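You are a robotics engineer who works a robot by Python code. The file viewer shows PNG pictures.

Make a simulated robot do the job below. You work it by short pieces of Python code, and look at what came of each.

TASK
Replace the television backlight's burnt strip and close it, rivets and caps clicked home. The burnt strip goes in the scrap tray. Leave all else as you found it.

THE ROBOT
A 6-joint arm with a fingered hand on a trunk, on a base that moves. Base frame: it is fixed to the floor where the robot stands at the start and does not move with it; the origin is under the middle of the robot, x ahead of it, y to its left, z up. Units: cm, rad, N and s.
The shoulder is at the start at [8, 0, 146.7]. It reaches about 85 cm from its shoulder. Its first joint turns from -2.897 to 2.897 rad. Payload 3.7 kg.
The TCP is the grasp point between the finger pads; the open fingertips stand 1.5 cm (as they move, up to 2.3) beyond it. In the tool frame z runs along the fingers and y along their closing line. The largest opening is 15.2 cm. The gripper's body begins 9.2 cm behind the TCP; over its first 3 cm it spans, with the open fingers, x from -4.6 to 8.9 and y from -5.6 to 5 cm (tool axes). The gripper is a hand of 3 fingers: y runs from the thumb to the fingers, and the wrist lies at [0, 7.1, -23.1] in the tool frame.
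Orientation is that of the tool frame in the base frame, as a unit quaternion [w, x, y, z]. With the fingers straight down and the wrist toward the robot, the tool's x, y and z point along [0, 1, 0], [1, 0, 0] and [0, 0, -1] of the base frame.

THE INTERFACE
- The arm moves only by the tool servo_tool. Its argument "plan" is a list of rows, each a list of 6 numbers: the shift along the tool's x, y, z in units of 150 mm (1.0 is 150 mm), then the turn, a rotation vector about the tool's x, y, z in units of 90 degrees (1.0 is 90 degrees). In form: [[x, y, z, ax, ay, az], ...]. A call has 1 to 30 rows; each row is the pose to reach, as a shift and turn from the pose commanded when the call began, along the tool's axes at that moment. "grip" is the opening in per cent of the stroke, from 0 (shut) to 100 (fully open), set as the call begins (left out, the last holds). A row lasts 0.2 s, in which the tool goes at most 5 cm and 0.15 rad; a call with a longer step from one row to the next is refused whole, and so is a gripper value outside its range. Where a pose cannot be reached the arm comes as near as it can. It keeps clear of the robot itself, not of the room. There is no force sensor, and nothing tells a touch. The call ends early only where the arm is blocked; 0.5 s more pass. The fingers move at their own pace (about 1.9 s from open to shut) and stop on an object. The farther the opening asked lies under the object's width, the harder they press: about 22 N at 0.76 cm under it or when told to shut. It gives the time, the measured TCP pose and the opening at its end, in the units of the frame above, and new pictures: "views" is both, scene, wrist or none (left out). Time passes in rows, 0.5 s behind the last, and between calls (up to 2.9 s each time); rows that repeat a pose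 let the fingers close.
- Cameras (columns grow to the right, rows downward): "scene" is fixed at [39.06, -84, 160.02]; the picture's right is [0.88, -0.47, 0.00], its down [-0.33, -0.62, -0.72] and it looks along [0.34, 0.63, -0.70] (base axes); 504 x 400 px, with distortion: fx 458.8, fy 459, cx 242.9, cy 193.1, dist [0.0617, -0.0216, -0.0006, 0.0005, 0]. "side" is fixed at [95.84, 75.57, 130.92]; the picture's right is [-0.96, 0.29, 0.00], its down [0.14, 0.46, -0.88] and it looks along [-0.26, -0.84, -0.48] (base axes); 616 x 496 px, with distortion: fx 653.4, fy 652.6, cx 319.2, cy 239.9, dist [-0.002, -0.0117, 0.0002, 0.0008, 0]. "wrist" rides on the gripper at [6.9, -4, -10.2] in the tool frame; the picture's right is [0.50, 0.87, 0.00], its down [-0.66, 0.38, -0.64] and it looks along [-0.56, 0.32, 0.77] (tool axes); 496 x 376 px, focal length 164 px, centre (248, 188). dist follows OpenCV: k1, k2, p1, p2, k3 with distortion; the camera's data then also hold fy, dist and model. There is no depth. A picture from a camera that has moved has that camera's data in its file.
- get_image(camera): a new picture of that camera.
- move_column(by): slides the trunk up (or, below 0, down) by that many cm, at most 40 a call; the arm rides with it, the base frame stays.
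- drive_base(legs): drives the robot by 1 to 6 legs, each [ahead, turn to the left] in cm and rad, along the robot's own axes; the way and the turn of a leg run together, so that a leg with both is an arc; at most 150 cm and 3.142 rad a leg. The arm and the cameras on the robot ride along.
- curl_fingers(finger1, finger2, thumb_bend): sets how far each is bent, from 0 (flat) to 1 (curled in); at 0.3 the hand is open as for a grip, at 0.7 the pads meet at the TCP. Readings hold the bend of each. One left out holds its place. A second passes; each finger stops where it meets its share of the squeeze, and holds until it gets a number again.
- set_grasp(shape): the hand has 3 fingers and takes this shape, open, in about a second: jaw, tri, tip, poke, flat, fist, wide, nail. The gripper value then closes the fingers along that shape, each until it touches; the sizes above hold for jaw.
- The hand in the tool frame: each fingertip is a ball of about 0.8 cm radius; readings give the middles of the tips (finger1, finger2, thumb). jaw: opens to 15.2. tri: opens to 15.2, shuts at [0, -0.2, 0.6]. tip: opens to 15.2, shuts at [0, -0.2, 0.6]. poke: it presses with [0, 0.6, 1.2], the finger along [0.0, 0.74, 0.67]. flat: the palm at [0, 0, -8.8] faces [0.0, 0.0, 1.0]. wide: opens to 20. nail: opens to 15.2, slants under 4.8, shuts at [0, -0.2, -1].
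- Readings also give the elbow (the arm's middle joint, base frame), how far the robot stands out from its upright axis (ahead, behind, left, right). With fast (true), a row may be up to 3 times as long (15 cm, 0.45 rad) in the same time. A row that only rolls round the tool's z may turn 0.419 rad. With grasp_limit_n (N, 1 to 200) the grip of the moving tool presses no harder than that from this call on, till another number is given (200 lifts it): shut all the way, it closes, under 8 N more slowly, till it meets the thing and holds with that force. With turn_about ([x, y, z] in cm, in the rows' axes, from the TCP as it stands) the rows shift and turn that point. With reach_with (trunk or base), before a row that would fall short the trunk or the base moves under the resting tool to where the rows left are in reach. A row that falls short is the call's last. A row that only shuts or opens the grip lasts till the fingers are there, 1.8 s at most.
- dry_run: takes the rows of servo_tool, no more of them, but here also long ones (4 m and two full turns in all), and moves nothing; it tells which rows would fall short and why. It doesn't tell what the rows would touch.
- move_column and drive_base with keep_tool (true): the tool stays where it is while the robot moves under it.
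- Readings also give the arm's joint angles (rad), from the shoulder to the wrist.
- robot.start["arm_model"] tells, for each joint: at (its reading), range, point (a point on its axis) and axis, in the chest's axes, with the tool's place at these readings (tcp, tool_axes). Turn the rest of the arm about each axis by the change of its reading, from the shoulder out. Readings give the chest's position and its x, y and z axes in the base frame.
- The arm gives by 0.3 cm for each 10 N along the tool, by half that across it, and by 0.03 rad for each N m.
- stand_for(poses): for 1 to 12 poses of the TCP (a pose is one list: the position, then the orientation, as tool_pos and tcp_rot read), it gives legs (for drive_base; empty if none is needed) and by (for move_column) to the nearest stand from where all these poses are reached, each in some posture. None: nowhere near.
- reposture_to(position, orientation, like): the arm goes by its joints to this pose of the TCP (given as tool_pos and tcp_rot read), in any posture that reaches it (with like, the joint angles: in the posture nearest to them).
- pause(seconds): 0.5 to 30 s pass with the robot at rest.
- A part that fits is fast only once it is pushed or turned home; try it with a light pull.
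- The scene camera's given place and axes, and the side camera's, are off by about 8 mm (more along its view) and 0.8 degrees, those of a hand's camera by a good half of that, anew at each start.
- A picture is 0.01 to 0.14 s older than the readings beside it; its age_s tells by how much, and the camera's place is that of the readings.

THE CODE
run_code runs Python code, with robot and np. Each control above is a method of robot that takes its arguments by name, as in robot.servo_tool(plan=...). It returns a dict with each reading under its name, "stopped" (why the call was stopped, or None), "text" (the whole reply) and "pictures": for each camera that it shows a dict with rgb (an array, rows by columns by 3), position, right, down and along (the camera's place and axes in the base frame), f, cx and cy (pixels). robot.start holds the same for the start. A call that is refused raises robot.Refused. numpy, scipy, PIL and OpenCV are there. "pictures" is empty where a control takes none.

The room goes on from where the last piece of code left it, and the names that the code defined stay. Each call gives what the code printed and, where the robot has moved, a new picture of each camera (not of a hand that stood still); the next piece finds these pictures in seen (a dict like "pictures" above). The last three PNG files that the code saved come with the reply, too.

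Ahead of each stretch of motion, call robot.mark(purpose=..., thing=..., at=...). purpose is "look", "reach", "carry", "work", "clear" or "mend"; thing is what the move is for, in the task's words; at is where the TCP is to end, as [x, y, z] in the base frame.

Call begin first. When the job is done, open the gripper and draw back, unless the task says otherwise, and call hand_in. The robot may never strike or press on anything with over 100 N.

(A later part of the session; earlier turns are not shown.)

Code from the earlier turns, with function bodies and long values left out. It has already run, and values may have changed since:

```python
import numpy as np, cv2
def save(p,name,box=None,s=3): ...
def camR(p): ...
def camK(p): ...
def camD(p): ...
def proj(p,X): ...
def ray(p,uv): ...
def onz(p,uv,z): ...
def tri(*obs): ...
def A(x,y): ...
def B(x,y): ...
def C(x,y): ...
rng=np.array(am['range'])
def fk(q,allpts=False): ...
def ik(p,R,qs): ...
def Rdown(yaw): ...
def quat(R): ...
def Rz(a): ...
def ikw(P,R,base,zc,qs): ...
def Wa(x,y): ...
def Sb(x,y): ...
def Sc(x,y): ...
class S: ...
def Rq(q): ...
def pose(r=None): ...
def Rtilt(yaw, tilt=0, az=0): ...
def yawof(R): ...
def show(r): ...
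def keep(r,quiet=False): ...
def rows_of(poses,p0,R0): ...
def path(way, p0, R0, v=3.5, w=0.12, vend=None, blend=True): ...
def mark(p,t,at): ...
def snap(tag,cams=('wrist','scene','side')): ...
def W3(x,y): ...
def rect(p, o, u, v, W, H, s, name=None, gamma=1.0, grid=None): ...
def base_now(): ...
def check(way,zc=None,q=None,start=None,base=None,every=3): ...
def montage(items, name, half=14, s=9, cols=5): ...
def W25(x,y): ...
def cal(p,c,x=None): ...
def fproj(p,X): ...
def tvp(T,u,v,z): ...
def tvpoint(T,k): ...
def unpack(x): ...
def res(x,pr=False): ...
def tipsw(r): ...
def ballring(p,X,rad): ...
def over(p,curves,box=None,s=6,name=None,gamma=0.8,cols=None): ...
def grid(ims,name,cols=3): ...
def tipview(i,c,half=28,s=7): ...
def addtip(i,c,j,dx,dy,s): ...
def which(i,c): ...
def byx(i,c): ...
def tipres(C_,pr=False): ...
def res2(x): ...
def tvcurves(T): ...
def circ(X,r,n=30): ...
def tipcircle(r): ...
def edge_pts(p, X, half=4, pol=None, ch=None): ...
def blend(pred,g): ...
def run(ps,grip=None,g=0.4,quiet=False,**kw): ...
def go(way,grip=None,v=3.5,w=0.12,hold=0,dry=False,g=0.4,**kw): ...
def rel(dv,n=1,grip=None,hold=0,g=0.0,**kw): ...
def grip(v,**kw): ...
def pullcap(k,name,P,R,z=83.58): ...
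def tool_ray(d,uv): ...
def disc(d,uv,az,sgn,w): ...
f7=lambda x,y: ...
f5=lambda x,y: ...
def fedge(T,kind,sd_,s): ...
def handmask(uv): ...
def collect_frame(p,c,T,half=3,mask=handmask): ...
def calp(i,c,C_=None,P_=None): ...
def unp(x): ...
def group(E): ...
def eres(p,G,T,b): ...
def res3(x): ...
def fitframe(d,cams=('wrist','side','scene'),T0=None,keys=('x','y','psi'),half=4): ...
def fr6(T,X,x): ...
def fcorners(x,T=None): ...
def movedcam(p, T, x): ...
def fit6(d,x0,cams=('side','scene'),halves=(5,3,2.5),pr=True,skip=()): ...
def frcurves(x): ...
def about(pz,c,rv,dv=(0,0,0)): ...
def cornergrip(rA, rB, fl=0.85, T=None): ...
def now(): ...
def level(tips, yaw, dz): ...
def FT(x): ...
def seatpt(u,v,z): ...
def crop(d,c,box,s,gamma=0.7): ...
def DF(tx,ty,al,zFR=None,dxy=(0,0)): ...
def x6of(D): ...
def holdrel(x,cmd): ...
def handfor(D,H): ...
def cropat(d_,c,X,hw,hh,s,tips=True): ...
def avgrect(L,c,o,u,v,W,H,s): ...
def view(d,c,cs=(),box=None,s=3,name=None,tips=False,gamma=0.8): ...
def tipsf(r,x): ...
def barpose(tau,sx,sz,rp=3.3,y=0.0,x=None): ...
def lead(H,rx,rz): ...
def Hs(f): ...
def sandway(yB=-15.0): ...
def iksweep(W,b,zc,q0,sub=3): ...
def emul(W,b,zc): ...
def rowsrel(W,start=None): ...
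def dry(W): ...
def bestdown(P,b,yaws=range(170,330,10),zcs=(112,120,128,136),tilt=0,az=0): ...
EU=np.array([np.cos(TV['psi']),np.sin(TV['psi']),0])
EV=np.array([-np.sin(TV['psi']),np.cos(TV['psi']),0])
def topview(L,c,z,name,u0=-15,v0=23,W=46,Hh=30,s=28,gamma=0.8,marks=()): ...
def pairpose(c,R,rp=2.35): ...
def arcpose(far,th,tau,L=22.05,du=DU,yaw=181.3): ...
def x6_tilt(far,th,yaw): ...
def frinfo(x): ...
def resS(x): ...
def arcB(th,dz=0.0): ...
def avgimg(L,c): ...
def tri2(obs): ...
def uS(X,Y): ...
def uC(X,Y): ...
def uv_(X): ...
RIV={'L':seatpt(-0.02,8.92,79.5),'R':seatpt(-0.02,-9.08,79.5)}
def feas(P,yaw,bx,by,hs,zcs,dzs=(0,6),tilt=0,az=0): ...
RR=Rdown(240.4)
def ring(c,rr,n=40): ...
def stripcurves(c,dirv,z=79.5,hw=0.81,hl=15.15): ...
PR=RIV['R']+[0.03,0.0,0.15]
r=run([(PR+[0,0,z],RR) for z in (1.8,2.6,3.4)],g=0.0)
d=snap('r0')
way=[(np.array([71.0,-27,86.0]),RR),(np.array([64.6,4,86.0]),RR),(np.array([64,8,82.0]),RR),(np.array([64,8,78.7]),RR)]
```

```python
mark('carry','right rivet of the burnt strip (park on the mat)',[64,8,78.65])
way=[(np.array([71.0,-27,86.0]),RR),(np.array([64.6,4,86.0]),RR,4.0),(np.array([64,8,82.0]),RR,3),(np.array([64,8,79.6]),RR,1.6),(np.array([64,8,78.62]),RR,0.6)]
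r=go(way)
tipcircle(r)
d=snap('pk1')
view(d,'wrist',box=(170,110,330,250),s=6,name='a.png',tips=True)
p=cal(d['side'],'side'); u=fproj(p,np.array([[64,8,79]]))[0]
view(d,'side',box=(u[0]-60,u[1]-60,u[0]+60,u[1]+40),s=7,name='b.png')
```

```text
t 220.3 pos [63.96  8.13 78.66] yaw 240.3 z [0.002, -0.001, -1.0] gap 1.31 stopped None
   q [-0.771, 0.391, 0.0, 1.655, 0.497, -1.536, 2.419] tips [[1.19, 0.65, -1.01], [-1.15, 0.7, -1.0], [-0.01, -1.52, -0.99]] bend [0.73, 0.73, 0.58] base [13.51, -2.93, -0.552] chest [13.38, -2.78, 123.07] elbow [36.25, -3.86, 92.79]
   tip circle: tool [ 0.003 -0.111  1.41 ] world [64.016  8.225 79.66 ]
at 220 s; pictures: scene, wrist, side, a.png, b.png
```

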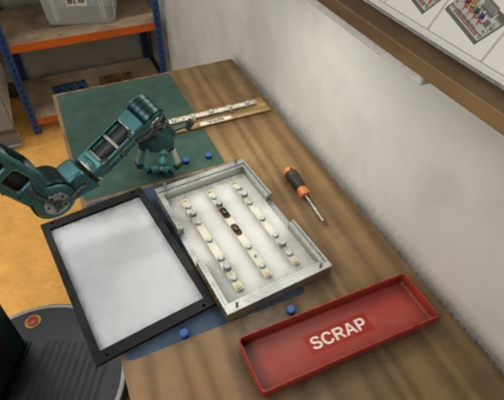

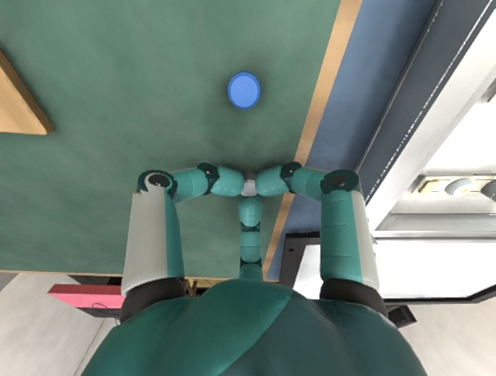

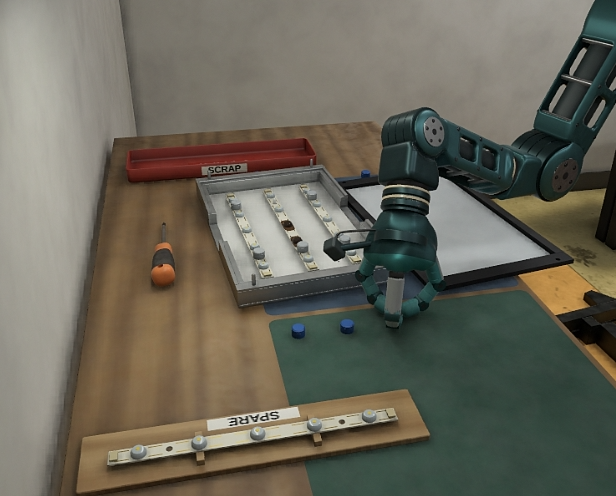

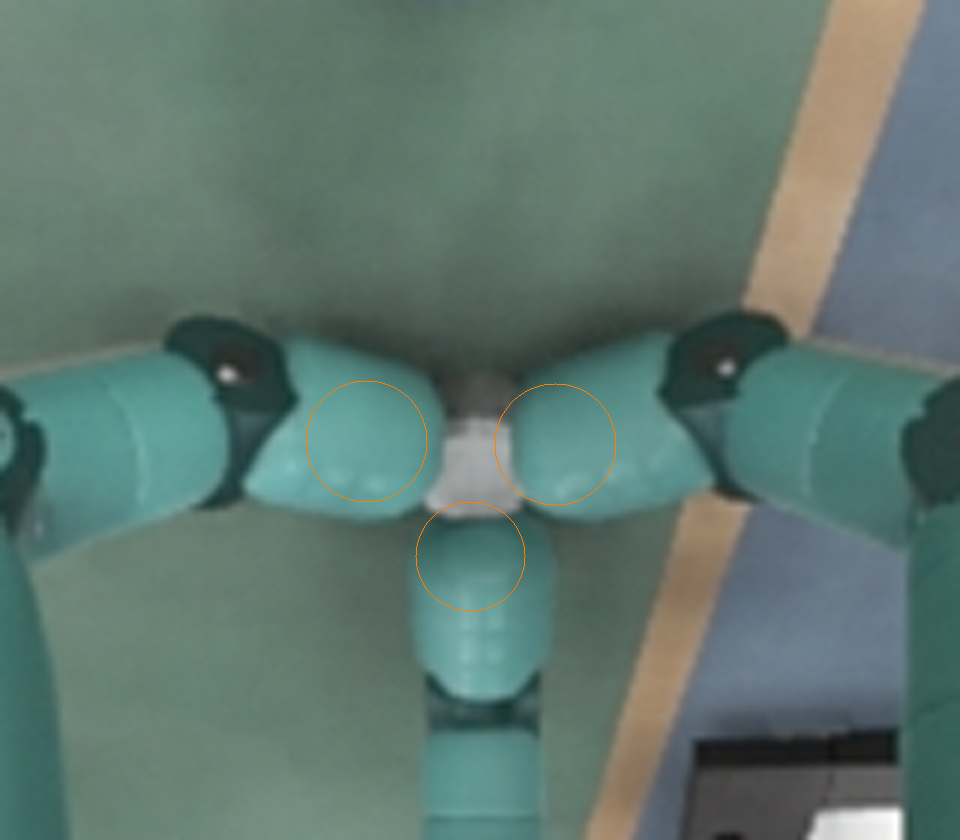

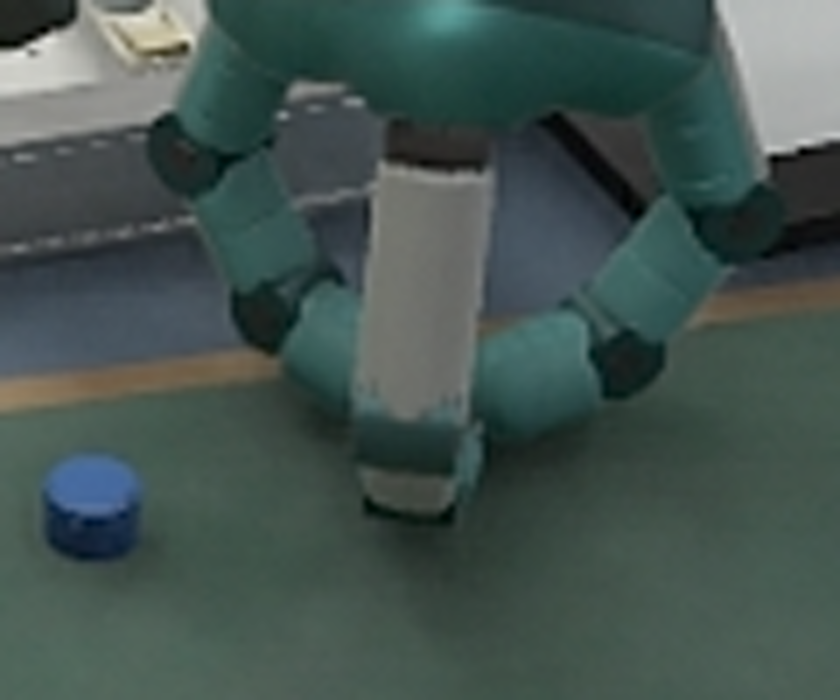

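```python
for l in S.log[-8:]:
    print(l['time_s'],l['tool_pos'],l['finger_gap'],l['fingertips']); 
    if l['finger_gap']<2: tipcircle(l)
mark('clear','right rivet (parked)',[64,8,82])
r=grip(22)
r=go([(np.array([64,8,82.0]),RR,2.0)])
dpk1=snap('pk1up')
PL=RIV['L']+[0.0,-0.05,0.15]
mark('reach','left rivet of the burnt strip',list(PL))
r=go([(np.array([65,5,86.0]),RR),(PL+[-0.5,1.5,6.0],RR),(PL+[0,0,2.6],RR,2.5)])
d=snap('L0')
view(dpk1,'wrist',cs=[ring([64.016,8.225,79.3],0.825),ring([64.016,8.225,78.25],0.825)],box=(200,130,300,210),s=9,name='a.png')
view(d,'wrist',cs=[ring(RIV['L']+[0,0,1.1],0.825),ring(RIV['L'],0.825)],box=(200,130,300,210),s=9,name='b.png')
```

```text
207.8 [61.84, -29.11, 86.86] 5.15 [[1.97, 1.07, 0.61], [-2.11, 1.22, 0.68], [0.01, -5.22, 0.61]]
208.7 [61.78, -29.06, 86.89] 14.2 [[7.28, 4.12, 0.61], [-7.21, 4.2, 0.66], [0.03, -8.28, 0.59]]
211.3 [71.39, -29.64, 83.55] 4.09 [[1.98, 1.17, -0.97], [-2.11, 1.15, -1.03], [0.02, -3.19, -0.87]]
212.8 [71.38, -29.7, 79.64] 3.39 [[2.07, 1.21, -1.02], [-2.11, 1.15, -1.03], [-0.07, -2.48, -1.02]]
214.3 [71.38, -29.75, 79.63] 1.41 [[1.19, 0.65, -1.01], [-1.19, 0.71, -1.11], [0.11, -1.49, -1.06]]
   tip circle: tool [-0.019 -0.082  1.414] world [ 71.402 -29.668  80.69 ]
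215.6 [71.39, -29.41, 80.85] 1.31 [[1.19, 0.65, -1.01], [-1.15, 0.7, -1.0], [-0.01, -1.52, -0.99]]
   tip circle: tool [ 0.003 -0.111  1.41 ] world [ 71.445 -29.317  81.85 ]
216.6 [71.47, -29.62, 83.0] 1.31 [[1.19, 0.65, -1.01], [-1.15, 0.7, -1.0], [-0.01, -1.52, -0.99]]
   tip circle: tool [ 0.003 -0.111  1.41 ] world [ 71.523 -29.526  84.   ]
220.3 [63.96, 8.13, 78.66] 1.31 [[1.19, 0.65, -1.01], [-1.15, 0.7, -1.0], [-0.01, -1.52, -0.99]]
   tip circle: tool [ 0.003 -0.111  1.41 ] world [64.016  8.225 79.66 ]
t 221.7 pos [63.96  8.13 78.66] yaw 240.3 z [0.002, -0.001, -1.0] gap 3.35 stopped None
   q [-0.771, 0.391, 0.0, 1.655, 0.497, -1.538, 2.419] tips [[2.25, 1.35, -1.0], [-2.21, 1.19, -1.03], [-0.01, -2.47, -0.99]] bend [0.66, 0.67, 0.52] base [13.51, -2.93, -0.552] chest [13.39, -2.78, 123.07] elbow [36.25, -3.86, 92.79]
t 222.7 pos [63.94  7.93 82.07] yaw 240.3 z [0.004, 0.001, -1.0] gap 3.36 stopped None
   q [-0.77, 0.431, 0.0, 1.724, 0.499, -1.634, 2.47] tips [[2.25, 1.35, -1.0], [-2.24, 1.29, -0.98], [-0.01, -2.47, -0.99]] bend [0.66, 0.66, 0.52] base [13.51, -2.93, -0.552] chest [13.39, -2.78, 123.07] elbow [37.12, -3.14, 93.44]
t 225.1 pos [ 71.17 -11.51  82.12] yaw 240.3 z [0.0, -0.0, -1.0] gap 3.36 stopped None
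   q [-0.333, 0.646, 0.0, 1.335, 0.67, -1.705, 2.054] tips [[2.25, 1.35, -1.0], [-2.24, 1.29, -0.98], [-0.01, -2.47, -0.99]] bend [0.66, 0.66, 0.52] base [13.51, -2.93, -0.552] chest [13.39, -2.79, 123.07] elbow [43.0, -12.11, 98.08]
at 225 s; pictures: scene, wrist, side, a.png, b.png
```

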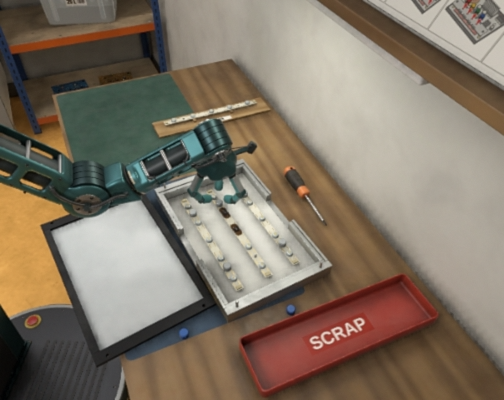

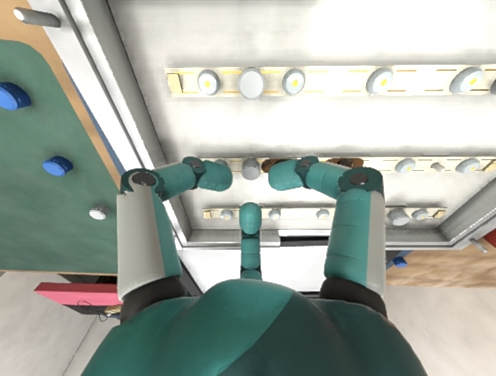

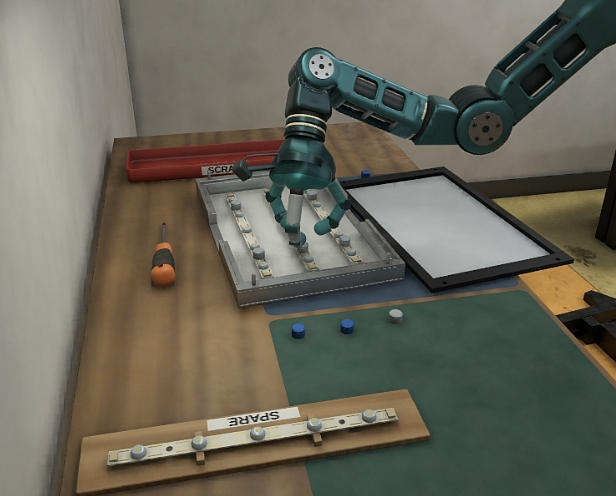

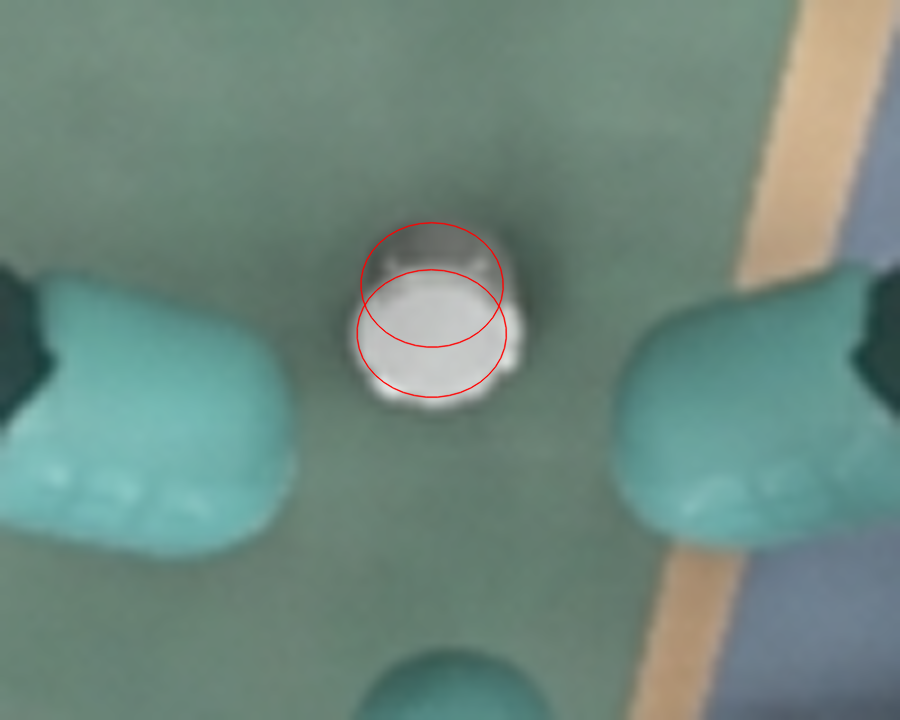

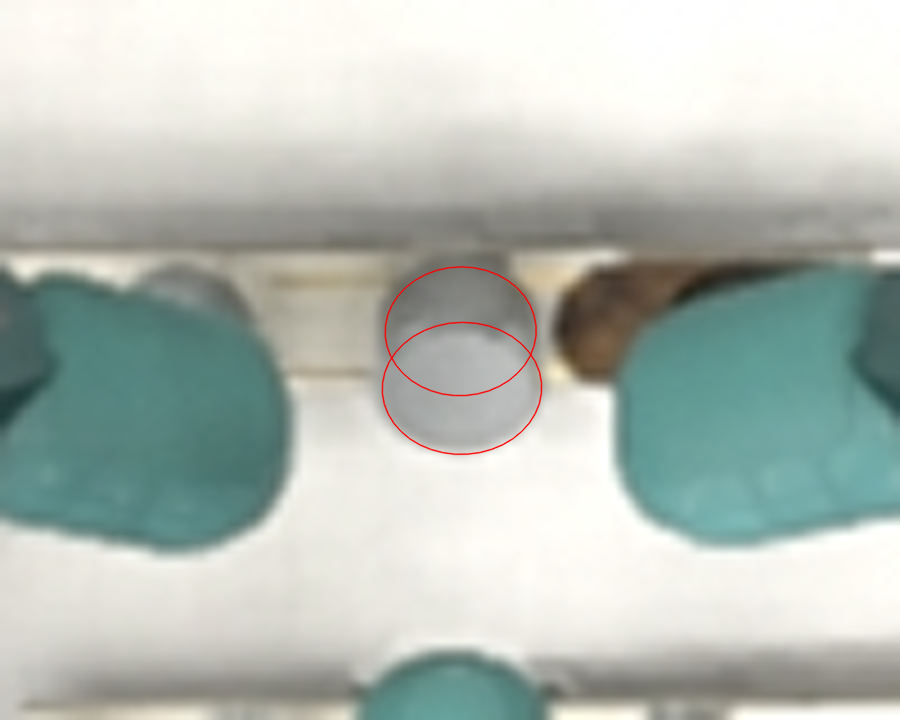

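```python
PL=np.array([71.32,-11.70,79.65])
r=go([(PL,RR,1.3)])
r=grip(0,grasp_limit_n=15); cL=tipcircle(r)
dLg=snap('Lgrip')
mark('work','left rivet of the burnt strip (pull off)',list(PL+[0,0,3.4]))
p0=S.cmd[0].copy()
r=run([(p0+[0,0,z],RR) for z in (0.25,0.6,1.0,1.5,2.2,3.0,3.4)]); tipcircle(r)
d=snap('L1')
view(d,'wrist',box=(200,130,300,210),s=9,name='a.png')
p=cal(d['side'],'side'); u=fproj(p,np.array([[71.3,-11.6,81]]))[0]
view(d,'side',box=(u[0]-50,u[1]-50,u[0]+50,u[1]+40),s=9,name='b.png')
```

```text
t 226.2 pos [ 71.26 -11.59  79.63] yaw 240.3 z [0.0, -0.0, -1.0] gap 3.36 stopped None
   q [-0.33, 0.632, 0.0, 1.267, 0.665, -1.642, 2.0] tips [[2.25, 1.35, -1.0], [-2.24, 1.29, -0.98], [-0.01, -2.47, -0.99]] bend [0.66, 0.66, 0.52] base [13.51, -2.93, -0.552] chest [13.39, -2.78, 123.07] elbow [42.52, -11.93, 97.64]
t 227.5 pos [ 71.21 -11.6   79.65] yaw 240.3 z [0.0, -0.0, -1.0] gap 1.34 stopped None
   q [-0.33, 0.63, 0.0, 1.272, 0.665, -1.644, 2.002] tips [[1.26, 0.65, -0.91], [-1.21, 0.71, -1.04], [0.01, -1.62, -1.0]] bend [0.73, 0.73, 0.58] base [13.51, -2.93, -0.552] chest [13.39, -2.8, 123.07] elbow [42.63, -12.09, 97.08]
   tip circle: tool [ 0.005 -0.138  1.482] world [ 71.283 -11.482  80.633]
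t 229.3 pos [ 71.27 -11.8   83.07] yaw 240.3 z [0.004, 0.001, -1.0] gap 1.23 stopped None
   q [-0.33, 0.658, 0.0, 1.351, 0.674, -1.728, 2.068] tips [[1.26, 0.65, -0.91], [-0.99, 0.69, -0.96], [-0.01, -1.49, -1.0]] bend [0.73, 0.73, 0.58] base [13.51, -2.93, -0.552] chest [13.39, -2.78, 123.07] elbow [43.17, -12.33, 97.97]
   tip circle: tool [ 0.121 -0.121  1.375] world [ 71.431 -11.756  84.027]
at 229 s; pictures: scene, wrist, side, a.png, b.png
```

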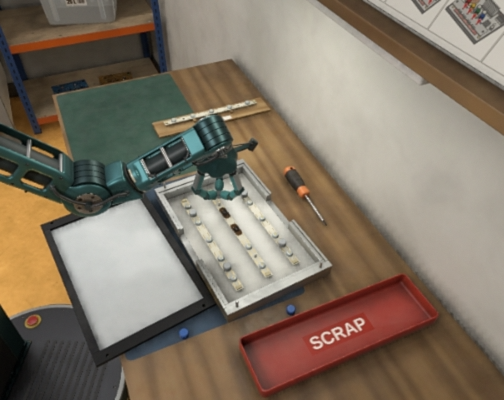

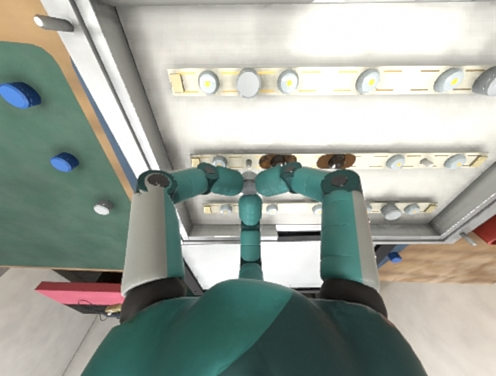

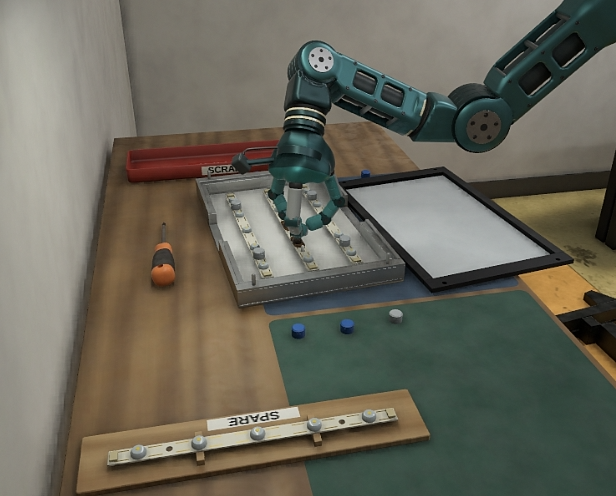

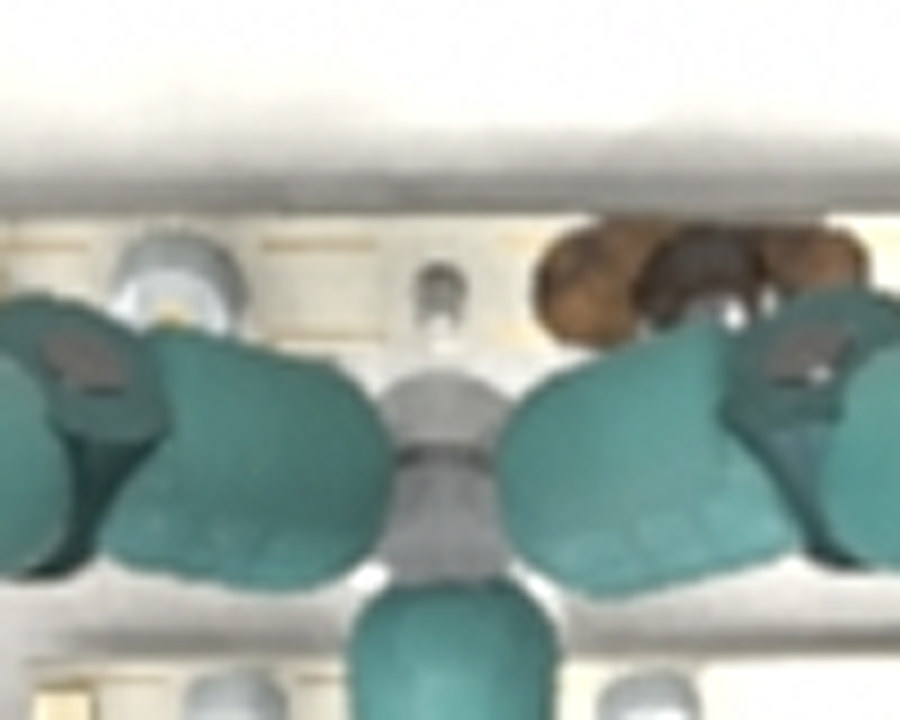

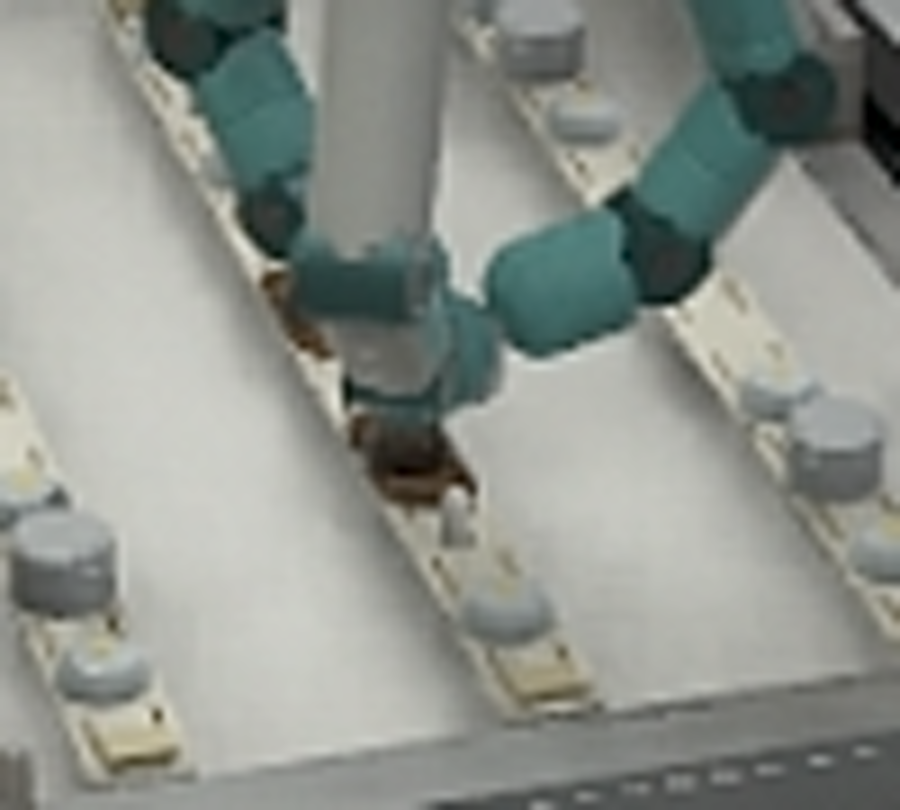

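```python
PK2=np.array([64.5,13.5,0.0])
mark('carry','left rivet of the burnt strip (park on the mat)',[64.5,13.5,78.65])
way=[(np.array([70.6,-9,86.0]),RR),(np.array([65.2,10,86.0]),RR,4.0),(PK2+[0,0,82.0],RR,3),(PK2+[0,0,79.6],RR,1.6),(PK2+[0,0,78.62],RR,0.6)]
r=go(way); cK2=tipcircle(r)
d=snap('pk2')
view(d,'wrist',box=(200,130,300,210),s=9,name='a.png')
```

```text
t 232.4 pos [64.39 13.61 78.76] yaw 240.5 z [-0.004, 0.001, -1.0] gap 1.23 stopped None
   q [-0.892, 0.452, 0.0, 1.553, 0.442, -1.457, 2.503] tips [[1.26, 0.65, -0.91], [-0.99, 0.69, -0.96], [-0.01, -1.49, -1.0]] bend [0.73, 0.73, 0.58] base [13.51, -2.93, -0.552] chest [13.39, -2.78, 123.07] elbow [37.3, -1.16, 94.14]
   tip circle: tool [ 0.121 -0.121  1.375] world [64.559 13.655 79.716]
at 232 s; pictures: scene, wrist, side, a.png
```

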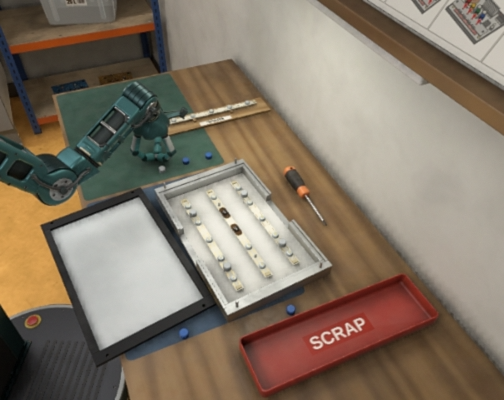

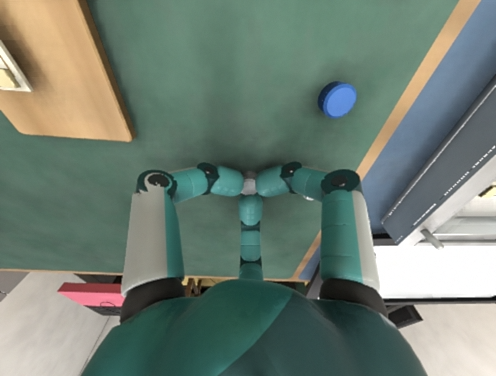

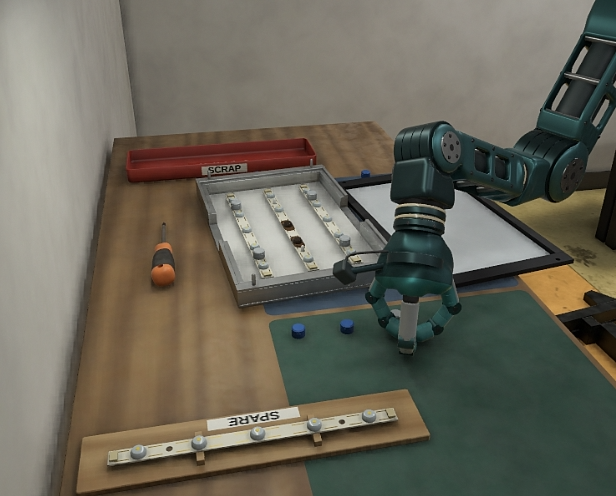

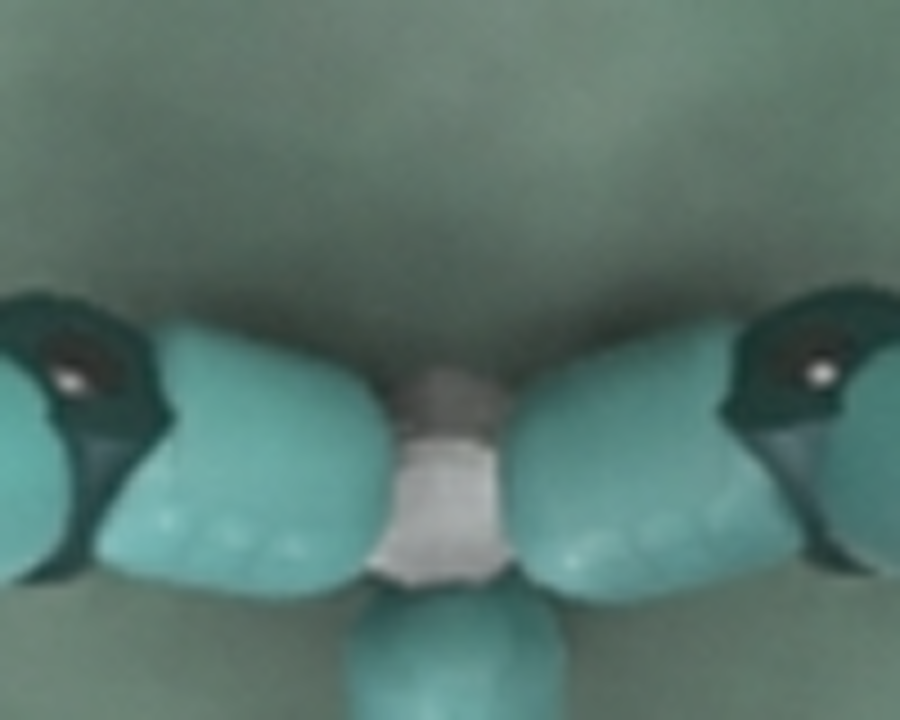

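```python
b,zc=base_now(); print(b,zc,rng)
def margin(P,R,b,zc,q0=None):
    q=np.array([0.1,0.8,0,1.0,0.3,-1.6,2.5]) if q0 is None else q0
    q,e=ikw(np.array(P,float),R,b,zc,q)
    mm=np.minimum(q-rng[:,0],rng[:,1]-q); mm[2]=9
    return q,e,mm.min()
for (x,y) in [(66.5,-52),(68,-52.2),(72,-52.4)]:
  for yaw in (146,150,153,158):
    for h in (-0.552,-0.75):
      out=[]
      for z_ in (112,117,123):
        q,e,m=margin([x,y,80.3],Rdown(yaw),(b[0],b[1],h),z_)
        q2,e2,m2=margin([x,y,85],Rdown(yaw),(b[0],b[1],h),z_,q)
        out.append('%d: e%.2f/%.2f m%.2f/%.2f q3 %.2f'%(z_,e,e2,m,m2,q[3]))
      print((x,y),yaw,h,' | '.join(out))
```

```text
(13.39, -2.78, np.float64(-0.552)) 123.07 [[-2.862  2.862]
 [-1.152  2.164]
 [ 0.     0.   ]
 [ 0.035  2.566]
 [-2.862  2.862]
 [-2.007  0.96 ]
 [-3.002  3.002]]
(66.5, -52) 146 -0.552 112: e0.00/0.00 m0.07/0.05 q3 0.81 | 117: e0.00/0.00 m0.09/0.07 q3 0.68 | 123: e0.14/0.00 m0.17/0.10 q3 0.24
(66.5, -52) 146 -0.75 112: e0.00/0.00 m0.04/0.02 q3 0.83 | 117: e0.00/0.00 m0.06/0.04 q3 0.71 | 123: e0.00/0.00 m0.12/0.06 q3 0.29
(66.5, -52) 150 -0.552 112: e0.00/0.00 m0.15/0.12 q3 0.80 | 117: e0.00/0.00 m0.18/0.15 q3 0.67 | 123: e0.24/0.00 m0.20/0.19 q3 0.24
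(66.5, -52) 150 -0.75 112: e0.00/0.00 m0.12/0.10 q3 0.82 | 117: e0.00/0.00 m0.15/0.12 q3 0.70 | 123: e0.06/0.00 m0.20/0.16 q3 0.24
(66.5, -52) 153 -0.552 112: e0.00/0.00 m0.21/0.18 q3 0.78 | 117: e0.00/0.00 m0.25/0.21 q3 0.65 | 123: e0.32/0.00 m0.20/0.26 q3 0.24
(66.5, -52) 153 -0.75 112: e0.00/0.00 m0.18/0.15 q3 0.81 | 117: e0.00/0.00 m0.21/0.18 q3 0.68 | 123: e0.15/0.00 m0.20/0.23 q3 0.24
(66.5, -52) 158 -0.552 112: e0.00/0.00 m0.31/0.27 q3 0.75 | 117: e0.00/0.00 m0.36/0.31 q3 0.61 | 123: e0.51/0.00 m0.20/0.38 q3 0.24
(66.5, -52) 158 -0.75 112: e0.00/0.00 m0.27/0.24 q3 0.78 | 117: e0.00/0.00 m0.32/0.28 q3 0.65 | 123: e0.32/0.00 m0.20/0.34 q3 0.24
(68, -52.2) 146 -0.552 112: e0.00/0.00 m0.06/0.04 q3 0.65 | 117: e0.00/0.00 m0.09/0.06 q3 0.44 | 123: e1.10/0.00 m0.15/0.12 q3 0.24
(68, -52.2) 146 -0.75 112: e0.00/0.00 m0.03/0.02 q3 0.67 | 117: e0.00/0.00 m0.06/0.03 q3 0.49 | 123: e0.96/0.00 m0.11/0.07 q3 0.24
(68, -52.2) 150 -0.552 112: e0.00/0.00 m0.15/0.12 q3 0.63 | 117: e0.00/0.00 m0.20/0.15 q3 0.41 | 123: e1.18/0.07 m0.20/0.20 q3 0.24
(68, -52.2) 150 -0.75 112: e0.00/0.00 m0.12/0.09 q3 0.66 | 117: e0.00/0.00 m0.16/0.12 q3 0.47 | 123: e1.03/0.00 m0.20/0.18 q3 0.24
(68, -52.2) 153 -0.552 112: e0.00/0.00 m0.21/0.18 q3 0.61 | 117: e0.00/0.00 m0.28/0.22 q3 0.36 | 123: e1.27/0.16 m0.20/0.20 q3 0.24
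(68, -52.2) 153 -0.75 112: e0.00/0.00 m0.18/0.15 q3 0.64 | 117: e0.00/0.00 m0.23/0.18 q3 0.44 | 123: e1.11/0.00 m0.20/0.21 q3 0.24
(68, -52.2) 158 -0.552 112: e0.00/0.00 m0.32/0.28 q3 0.57 | 117: e0.09/0.00 m0.20/0.33 q3 0.24 | 123: e1.44/0.34 m0.20/0.20 q3 0.24
(68, -52.2) 158 -0.75 112: e0.00/0.00 m0.29/0.25 q3 0.61 | 117: e0.00/0.00 m0.32/0.29 q3 0.35 | 123: e1.27/0.16 m0.20/0.20 q3 0.24
(72, -52.4) 146 -0.552 112: e1.43/1.03 m0.05/0.04 q3 0.24 | 117: e2.18/1.46 m0.06/0.05 q3 0.24 | 123: e3.54/2.43 m0.09/0.07 q3 0.24
(72, -52.4) 146 -0.75 112: e1.34/0.94 m0.01/0.00 q3 0.24 | 117: e2.09/1.37 m0.03/0.01 q3 0.24 | 123: e3.45/2.34 m0.05/0.03 q3 0.24
(72, -52.4) 150 -0.552 112: e1.50/1.10 m0.15/0.13 q3 0.24 | 117: e2.25/1.53 m0.17/0.15 q3 0.24 | 123: e3.60/2.50 m0.20/0.18 q3 0.24
(72, -52.4) 150 -0.75 112: e1.40/1.00 m0.12/0.10 q3 0.24 | 117: e2.15/1.44 m0.14/0.12 q3 0.24 | 123: e3.51/2.40 m0.17/0.14 q3 0.24
(72, -52.4) 153 -0.552 112: e1.57/1.17 m0.20/0.20 q3 0.24 | 117: e2.32/1.61 m0.20/0.20 q3 0.24 | 123: e3.67/2.57 m0.20/0.20 q3 0.24
(72, -52.4) 153 -0.75 112: e1.46/1.07 m0.19/0.17 q3 0.24 | 117: e2.21/1.50 m0.20/0.19 q3 0.24 | 123: e3.57/2.47 m0.20/0.20 q3 0.24
(72, -52.4) 158 -0.552 112: e1.73/1.33 m0.20/0.20 q3 0.24 | 117: e2.48/1.76 m0.20/0.20 q3 0.24 | 123: e3.82/2.73 m0.20/0.20 q3 0.24
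(72, -52.4) 158 -0.75 112: e1.61/1.21 m0.20/0.20 q3 0.24 | 117: e2.36/1.64 m0.20/0.20 q3 0.24 | 123: e3.71/2.61 m0.20/0.20 q3 0.24
at 232 s; pictures: none, as the robot has not moved
```

```python
mark('clear','left rivet (parked)',[64.5,13.5,84.5])
r=grip(22)
r=go([(PK2+[0,0,84.5],RR,2.5)])
dpk2=snap('pk2up')
GB=np.array([RIV['R'][0],RIV['R'][1],0])+0.50*EU+np.array([0,0,80.05])
mark('reach','burnt strip',list(GB))
keep(robot.set_grasp(shape='jaw'))
r=go([(np.array([65.5,9,87.0]),RR),(GB+[-0.4,2.5,6.0],RR,4.0),(GB+[0,0,2.6],RR,2.5)],grip=27)
d=snap('B0')
view(dpk2,'wrist',cs=[ring([64.52,13.62,79.35],0.85),ring([64.52,13.62,78.25],0.85)],box=(200,110,300,190),s=9,name='a.png')
sc=stripcurves((RIV['L']+RIV['R'])/2,EV)
view(d,'wrist',cs=sc+[ring(RIV['R'],0.33),ring(RIV['R']+[0,0,0.8],0.2)],box=(170,120,330,240),s=6,name='b.png',tips=True)
print(tipsw(S.r))
```

```text
t 233.8 pos [64.39 13.62 78.74] yaw 240.3 z [-0.006, 0.002, -1.0] gap 3.33 stopped None
   q [-0.892, 0.452, 0.0, 1.553, 0.442, -1.457, 2.503] tips [[2.07, 1.19, -1.01], [-2.22, 1.31, -0.98], [0.03, -2.53, -1.0]] bend [0.67, 0.66, 0.52] base [13.51, -2.93, -0.552] chest [13.39, -2.78, 123.07] elbow [37.3, -1.16, 94.14]
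t 235.0 pos [64.42 13.59 84.52] yaw 240.3 z [-0.003, 0.003, -1.0] gap 3.36 stopped None
   q [-0.89, 0.52, 0.0, 1.674, 0.44, -1.627, 2.581] tips [[2.07, 1.19, -1.01], [-2.22, 1.31, -0.98], [0.03, -2.53, -1.0]] bend [0.67, 0.66, 0.52] base [13.51, -2.93, -0.552] chest [13.39, -2.77, 123.07] elbow [38.81, -0.37, 95.42]
t 235.9 pos [64.43 13.58 84.5 ] yaw 240.3 z [-0.006, 0.002, -1.0] gap 14.3 stopped None
   q [-0.89, 0.52, 0.0, 1.672, 0.44, -1.627, 2.58] tips [[7.09, 4.1, 0.74], [-7.04, 4.09, 0.71], [0.01, -8.41, 0.62]] bend [0.31, 0.32, 0.32] base [13.51, -2.93, -0.552] chest [13.39, -2.78, 123.07] elbow [38.81, -0.37, 95.42]
t 239.1 pos [ 72.01 -29.6   82.57] yaw 240.5 z [0.001, 0.002, -1.0] gap 3.98 stopped None
   q [-0.017, 0.958, 0.0, 0.723, 0.703, -1.67, 1.627] tips [[2.45, 1.43, 0.59], [-2.51, 1.38, 0.64], [-0.06, -2.74, 0.69]] bend [0.6, 0.59, 0.6] base [13.51, -2.93, -0.552] chest [13.38, -2.79, 123.07] elbow [45.74, -22.57, 106.44]
[[ 73.437 -32.051  81.976]
 [ 69.146 -29.562  81.929]
 [ 73.309 -27.185  81.885]]
at 239 s; pictures: scene, wrist, side, a.png, b.png
```

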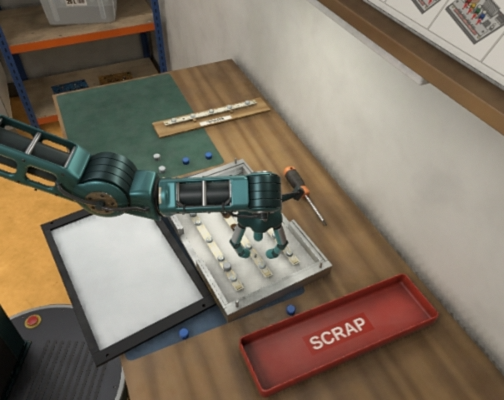

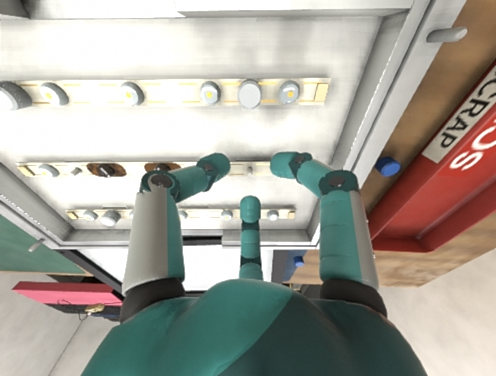

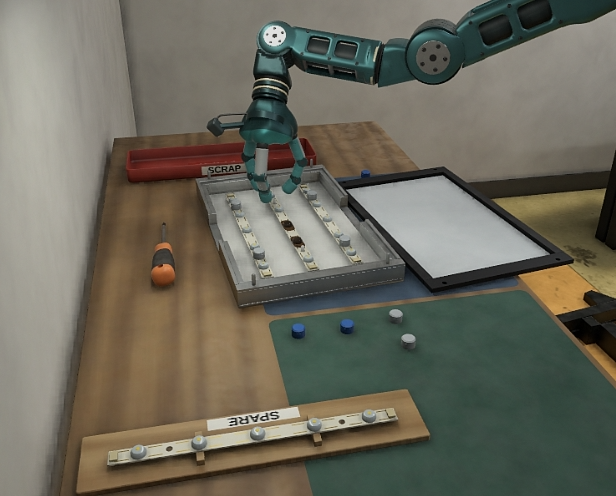

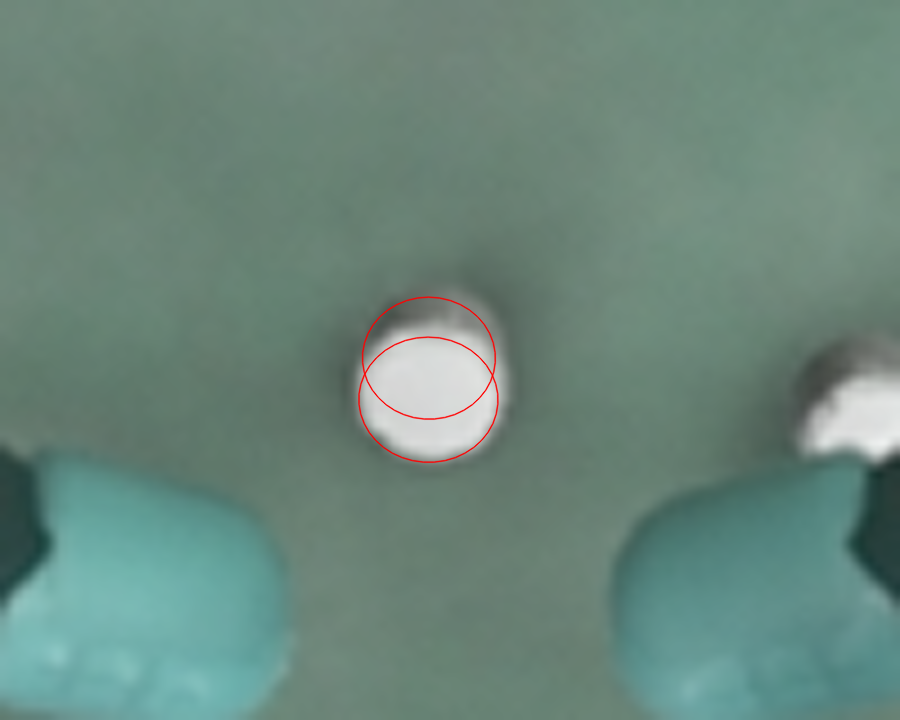

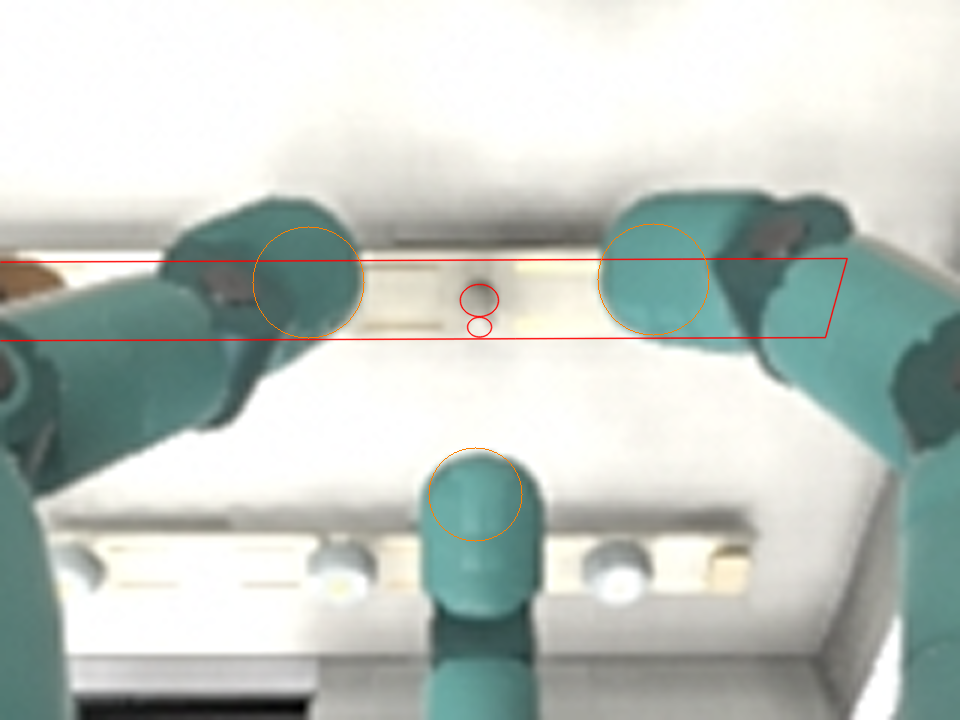

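```python
GB=np.array([72.05,-29.62,80.08])
r=go([(GB,RR,1.2)],grip=30)
print(tipsw(r))
r=grip(0,grasp_limit_n=12)
print(tipsw(r))
d=snap('B1')
view(d,'wrist',cs=sc+[ring(RIV['R'],0.33),ring(RIV['R']+[0,0,0.8],0.2)],box=(170,120,330,240),s=6,name='b.png',tips=True)
p=cal(d['side'],'side'); u=fproj(p,np.array([[71.4,-25,80]]))[0]
view(d,'side',box=(u[0]-50,u[1]-50,u[0]+50,u[1]+40),s=9,name='c.png')
```

```text
t 240.3 pos [ 72.12 -29.67  80.19] yaw 240.5 z [0.001, -0.002, -1.0] gap 4.56 stopped None
   q [-0.019, 0.983, 0.0, 0.576, 0.698, -1.574, 1.548] tips [[2.73, 1.71, 0.61], [-2.7, 1.42, 0.56], [-0.04, -3.09, 0.61]] bend [0.58, 0.58, 0.58] base [13.51, -2.93, -0.552] chest [13.22, -2.75, 123.07] elbow [46.25, -22.31, 106.92]
[[ 73.653 -32.505  79.589]
 [ 69.072 -29.575  79.625]
 [ 73.61  -26.964  79.576]]
t 241.0 pos [ 72.34 -29.83  80.23] yaw 240.3 z [0.003, -0.003, -1.0] gap 3.18 stopped None
   q [-0.019, 0.984, 0.0, 0.578, 0.696, -1.573, 1.546] tips [[2.55, 1.43, 0.71], [-2.23, 1.18, 0.6], [-0.03, -2.35, 0.65]] bend [0.59, 0.61, 0.62] base [13.51, -2.93, -0.552] chest [13.25, -2.78, 123.06] elbow [46.33, -22.52, 107.06]
[[ 73.851 -32.336  79.532]
 [ 69.82  -29.754  79.621]
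 [ 73.479 -27.775  79.578]]
at 241 s; pictures: scene, wrist, side, b.png, c.png
```

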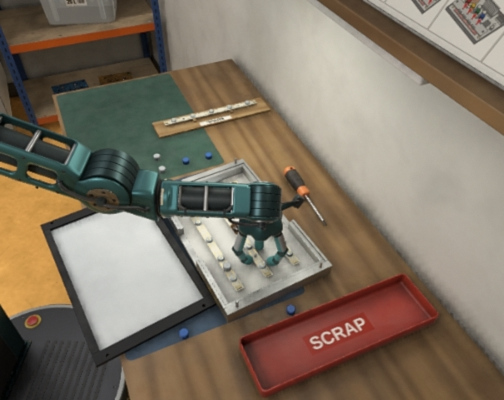

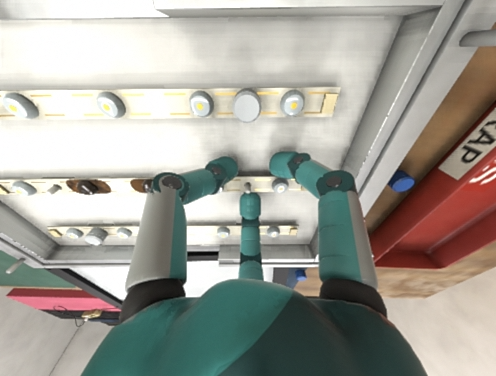

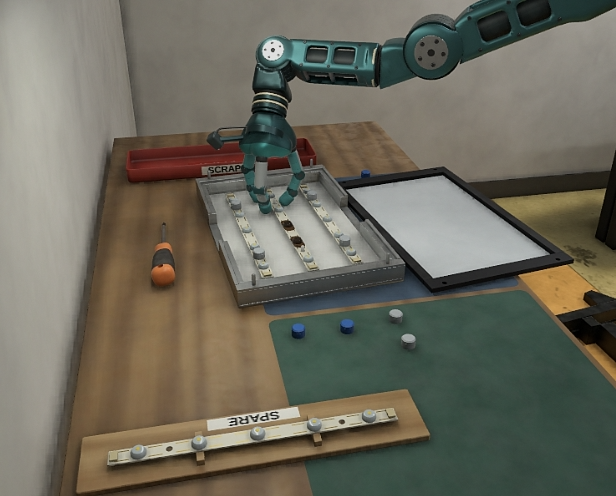

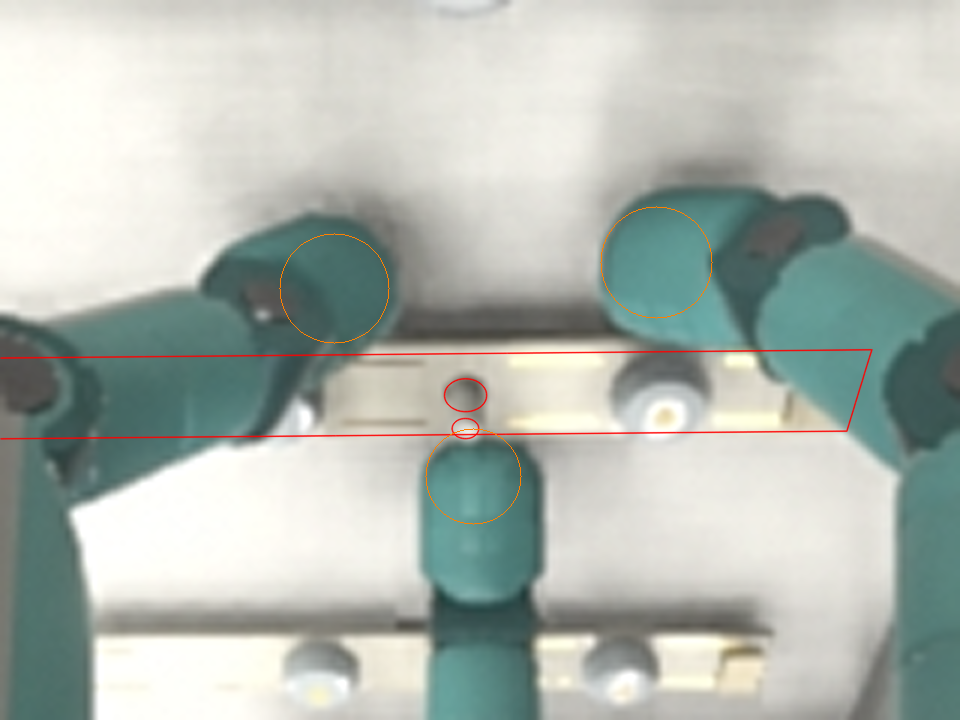

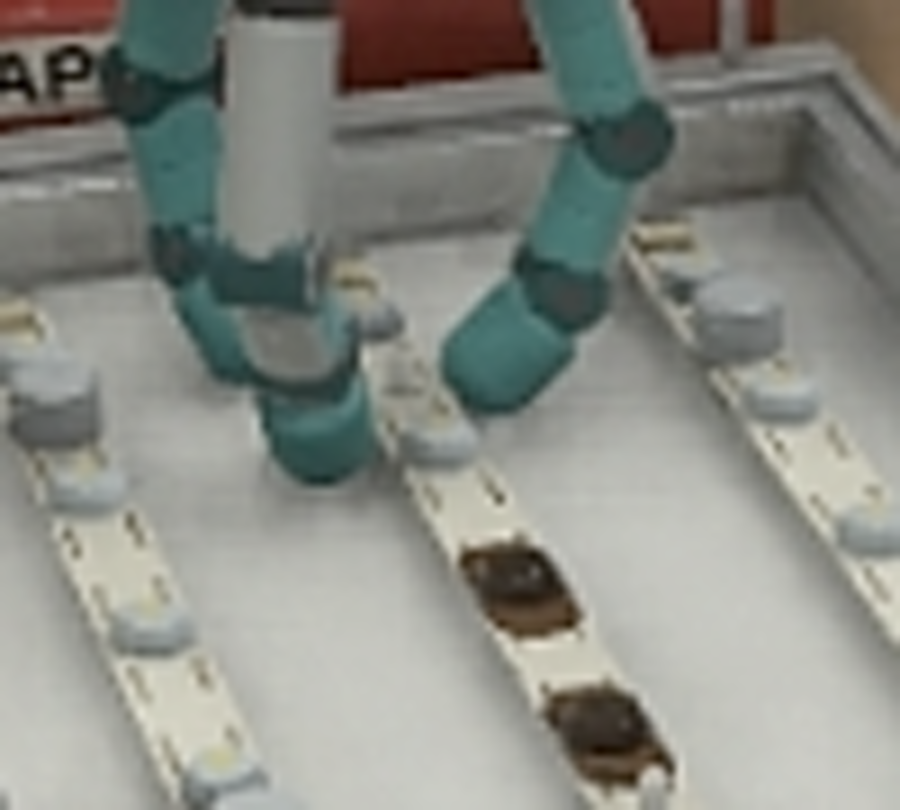

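```python
print(S.cmd[0])
GB=np.array([71.98,-29.62,80.30])
r=run([(GB,RR)]*2,grip=0,g=0.0,grasp_limit_n=12)
print(tipsw(r))
d=snap('B2')
view(d,'wrist',cs=sc+[ring(RIV['R'],0.33),ring(RIV['R']+[0,0,0.8],0.2)],box=(170,120,330,240),s=6,name='b.png',tips=True)
p=cal(d['side'],'side'); u=fproj(p,np.array([[71.4,-25,80]]))[0]
view(d,'side',box=(u[0]-50,u[1]-50,u[0]+50,u[1]+40),s=9,name='c.png')
```

```text
[ 72.078 -29.64   80.124]
t 242.2 pos [ 72.37 -29.56  80.43] yaw 240.5 z [0.004, 0.001, -1.0] gap 0.47 stopped None
   q [-0.019, 0.979, 0.0, 0.593, 0.702, -1.581, 1.555] tips [[0.84, 0.52, 0.57], [-2.1, 1.19, 0.7], [0.03, -0.79, 0.65]] bend [0.69, 0.61, 0.7] base [13.51, -2.93, -0.552] chest [13.42, -2.71, 123.0] elbow [46.24, -22.25, 106.85]
[[ 72.847 -30.426  79.861]
 [ 69.959 -29.559  79.719]
 [ 72.788 -28.887  79.782]]
at 242 s; pictures: scene, wrist, side, b.png, c.png
```

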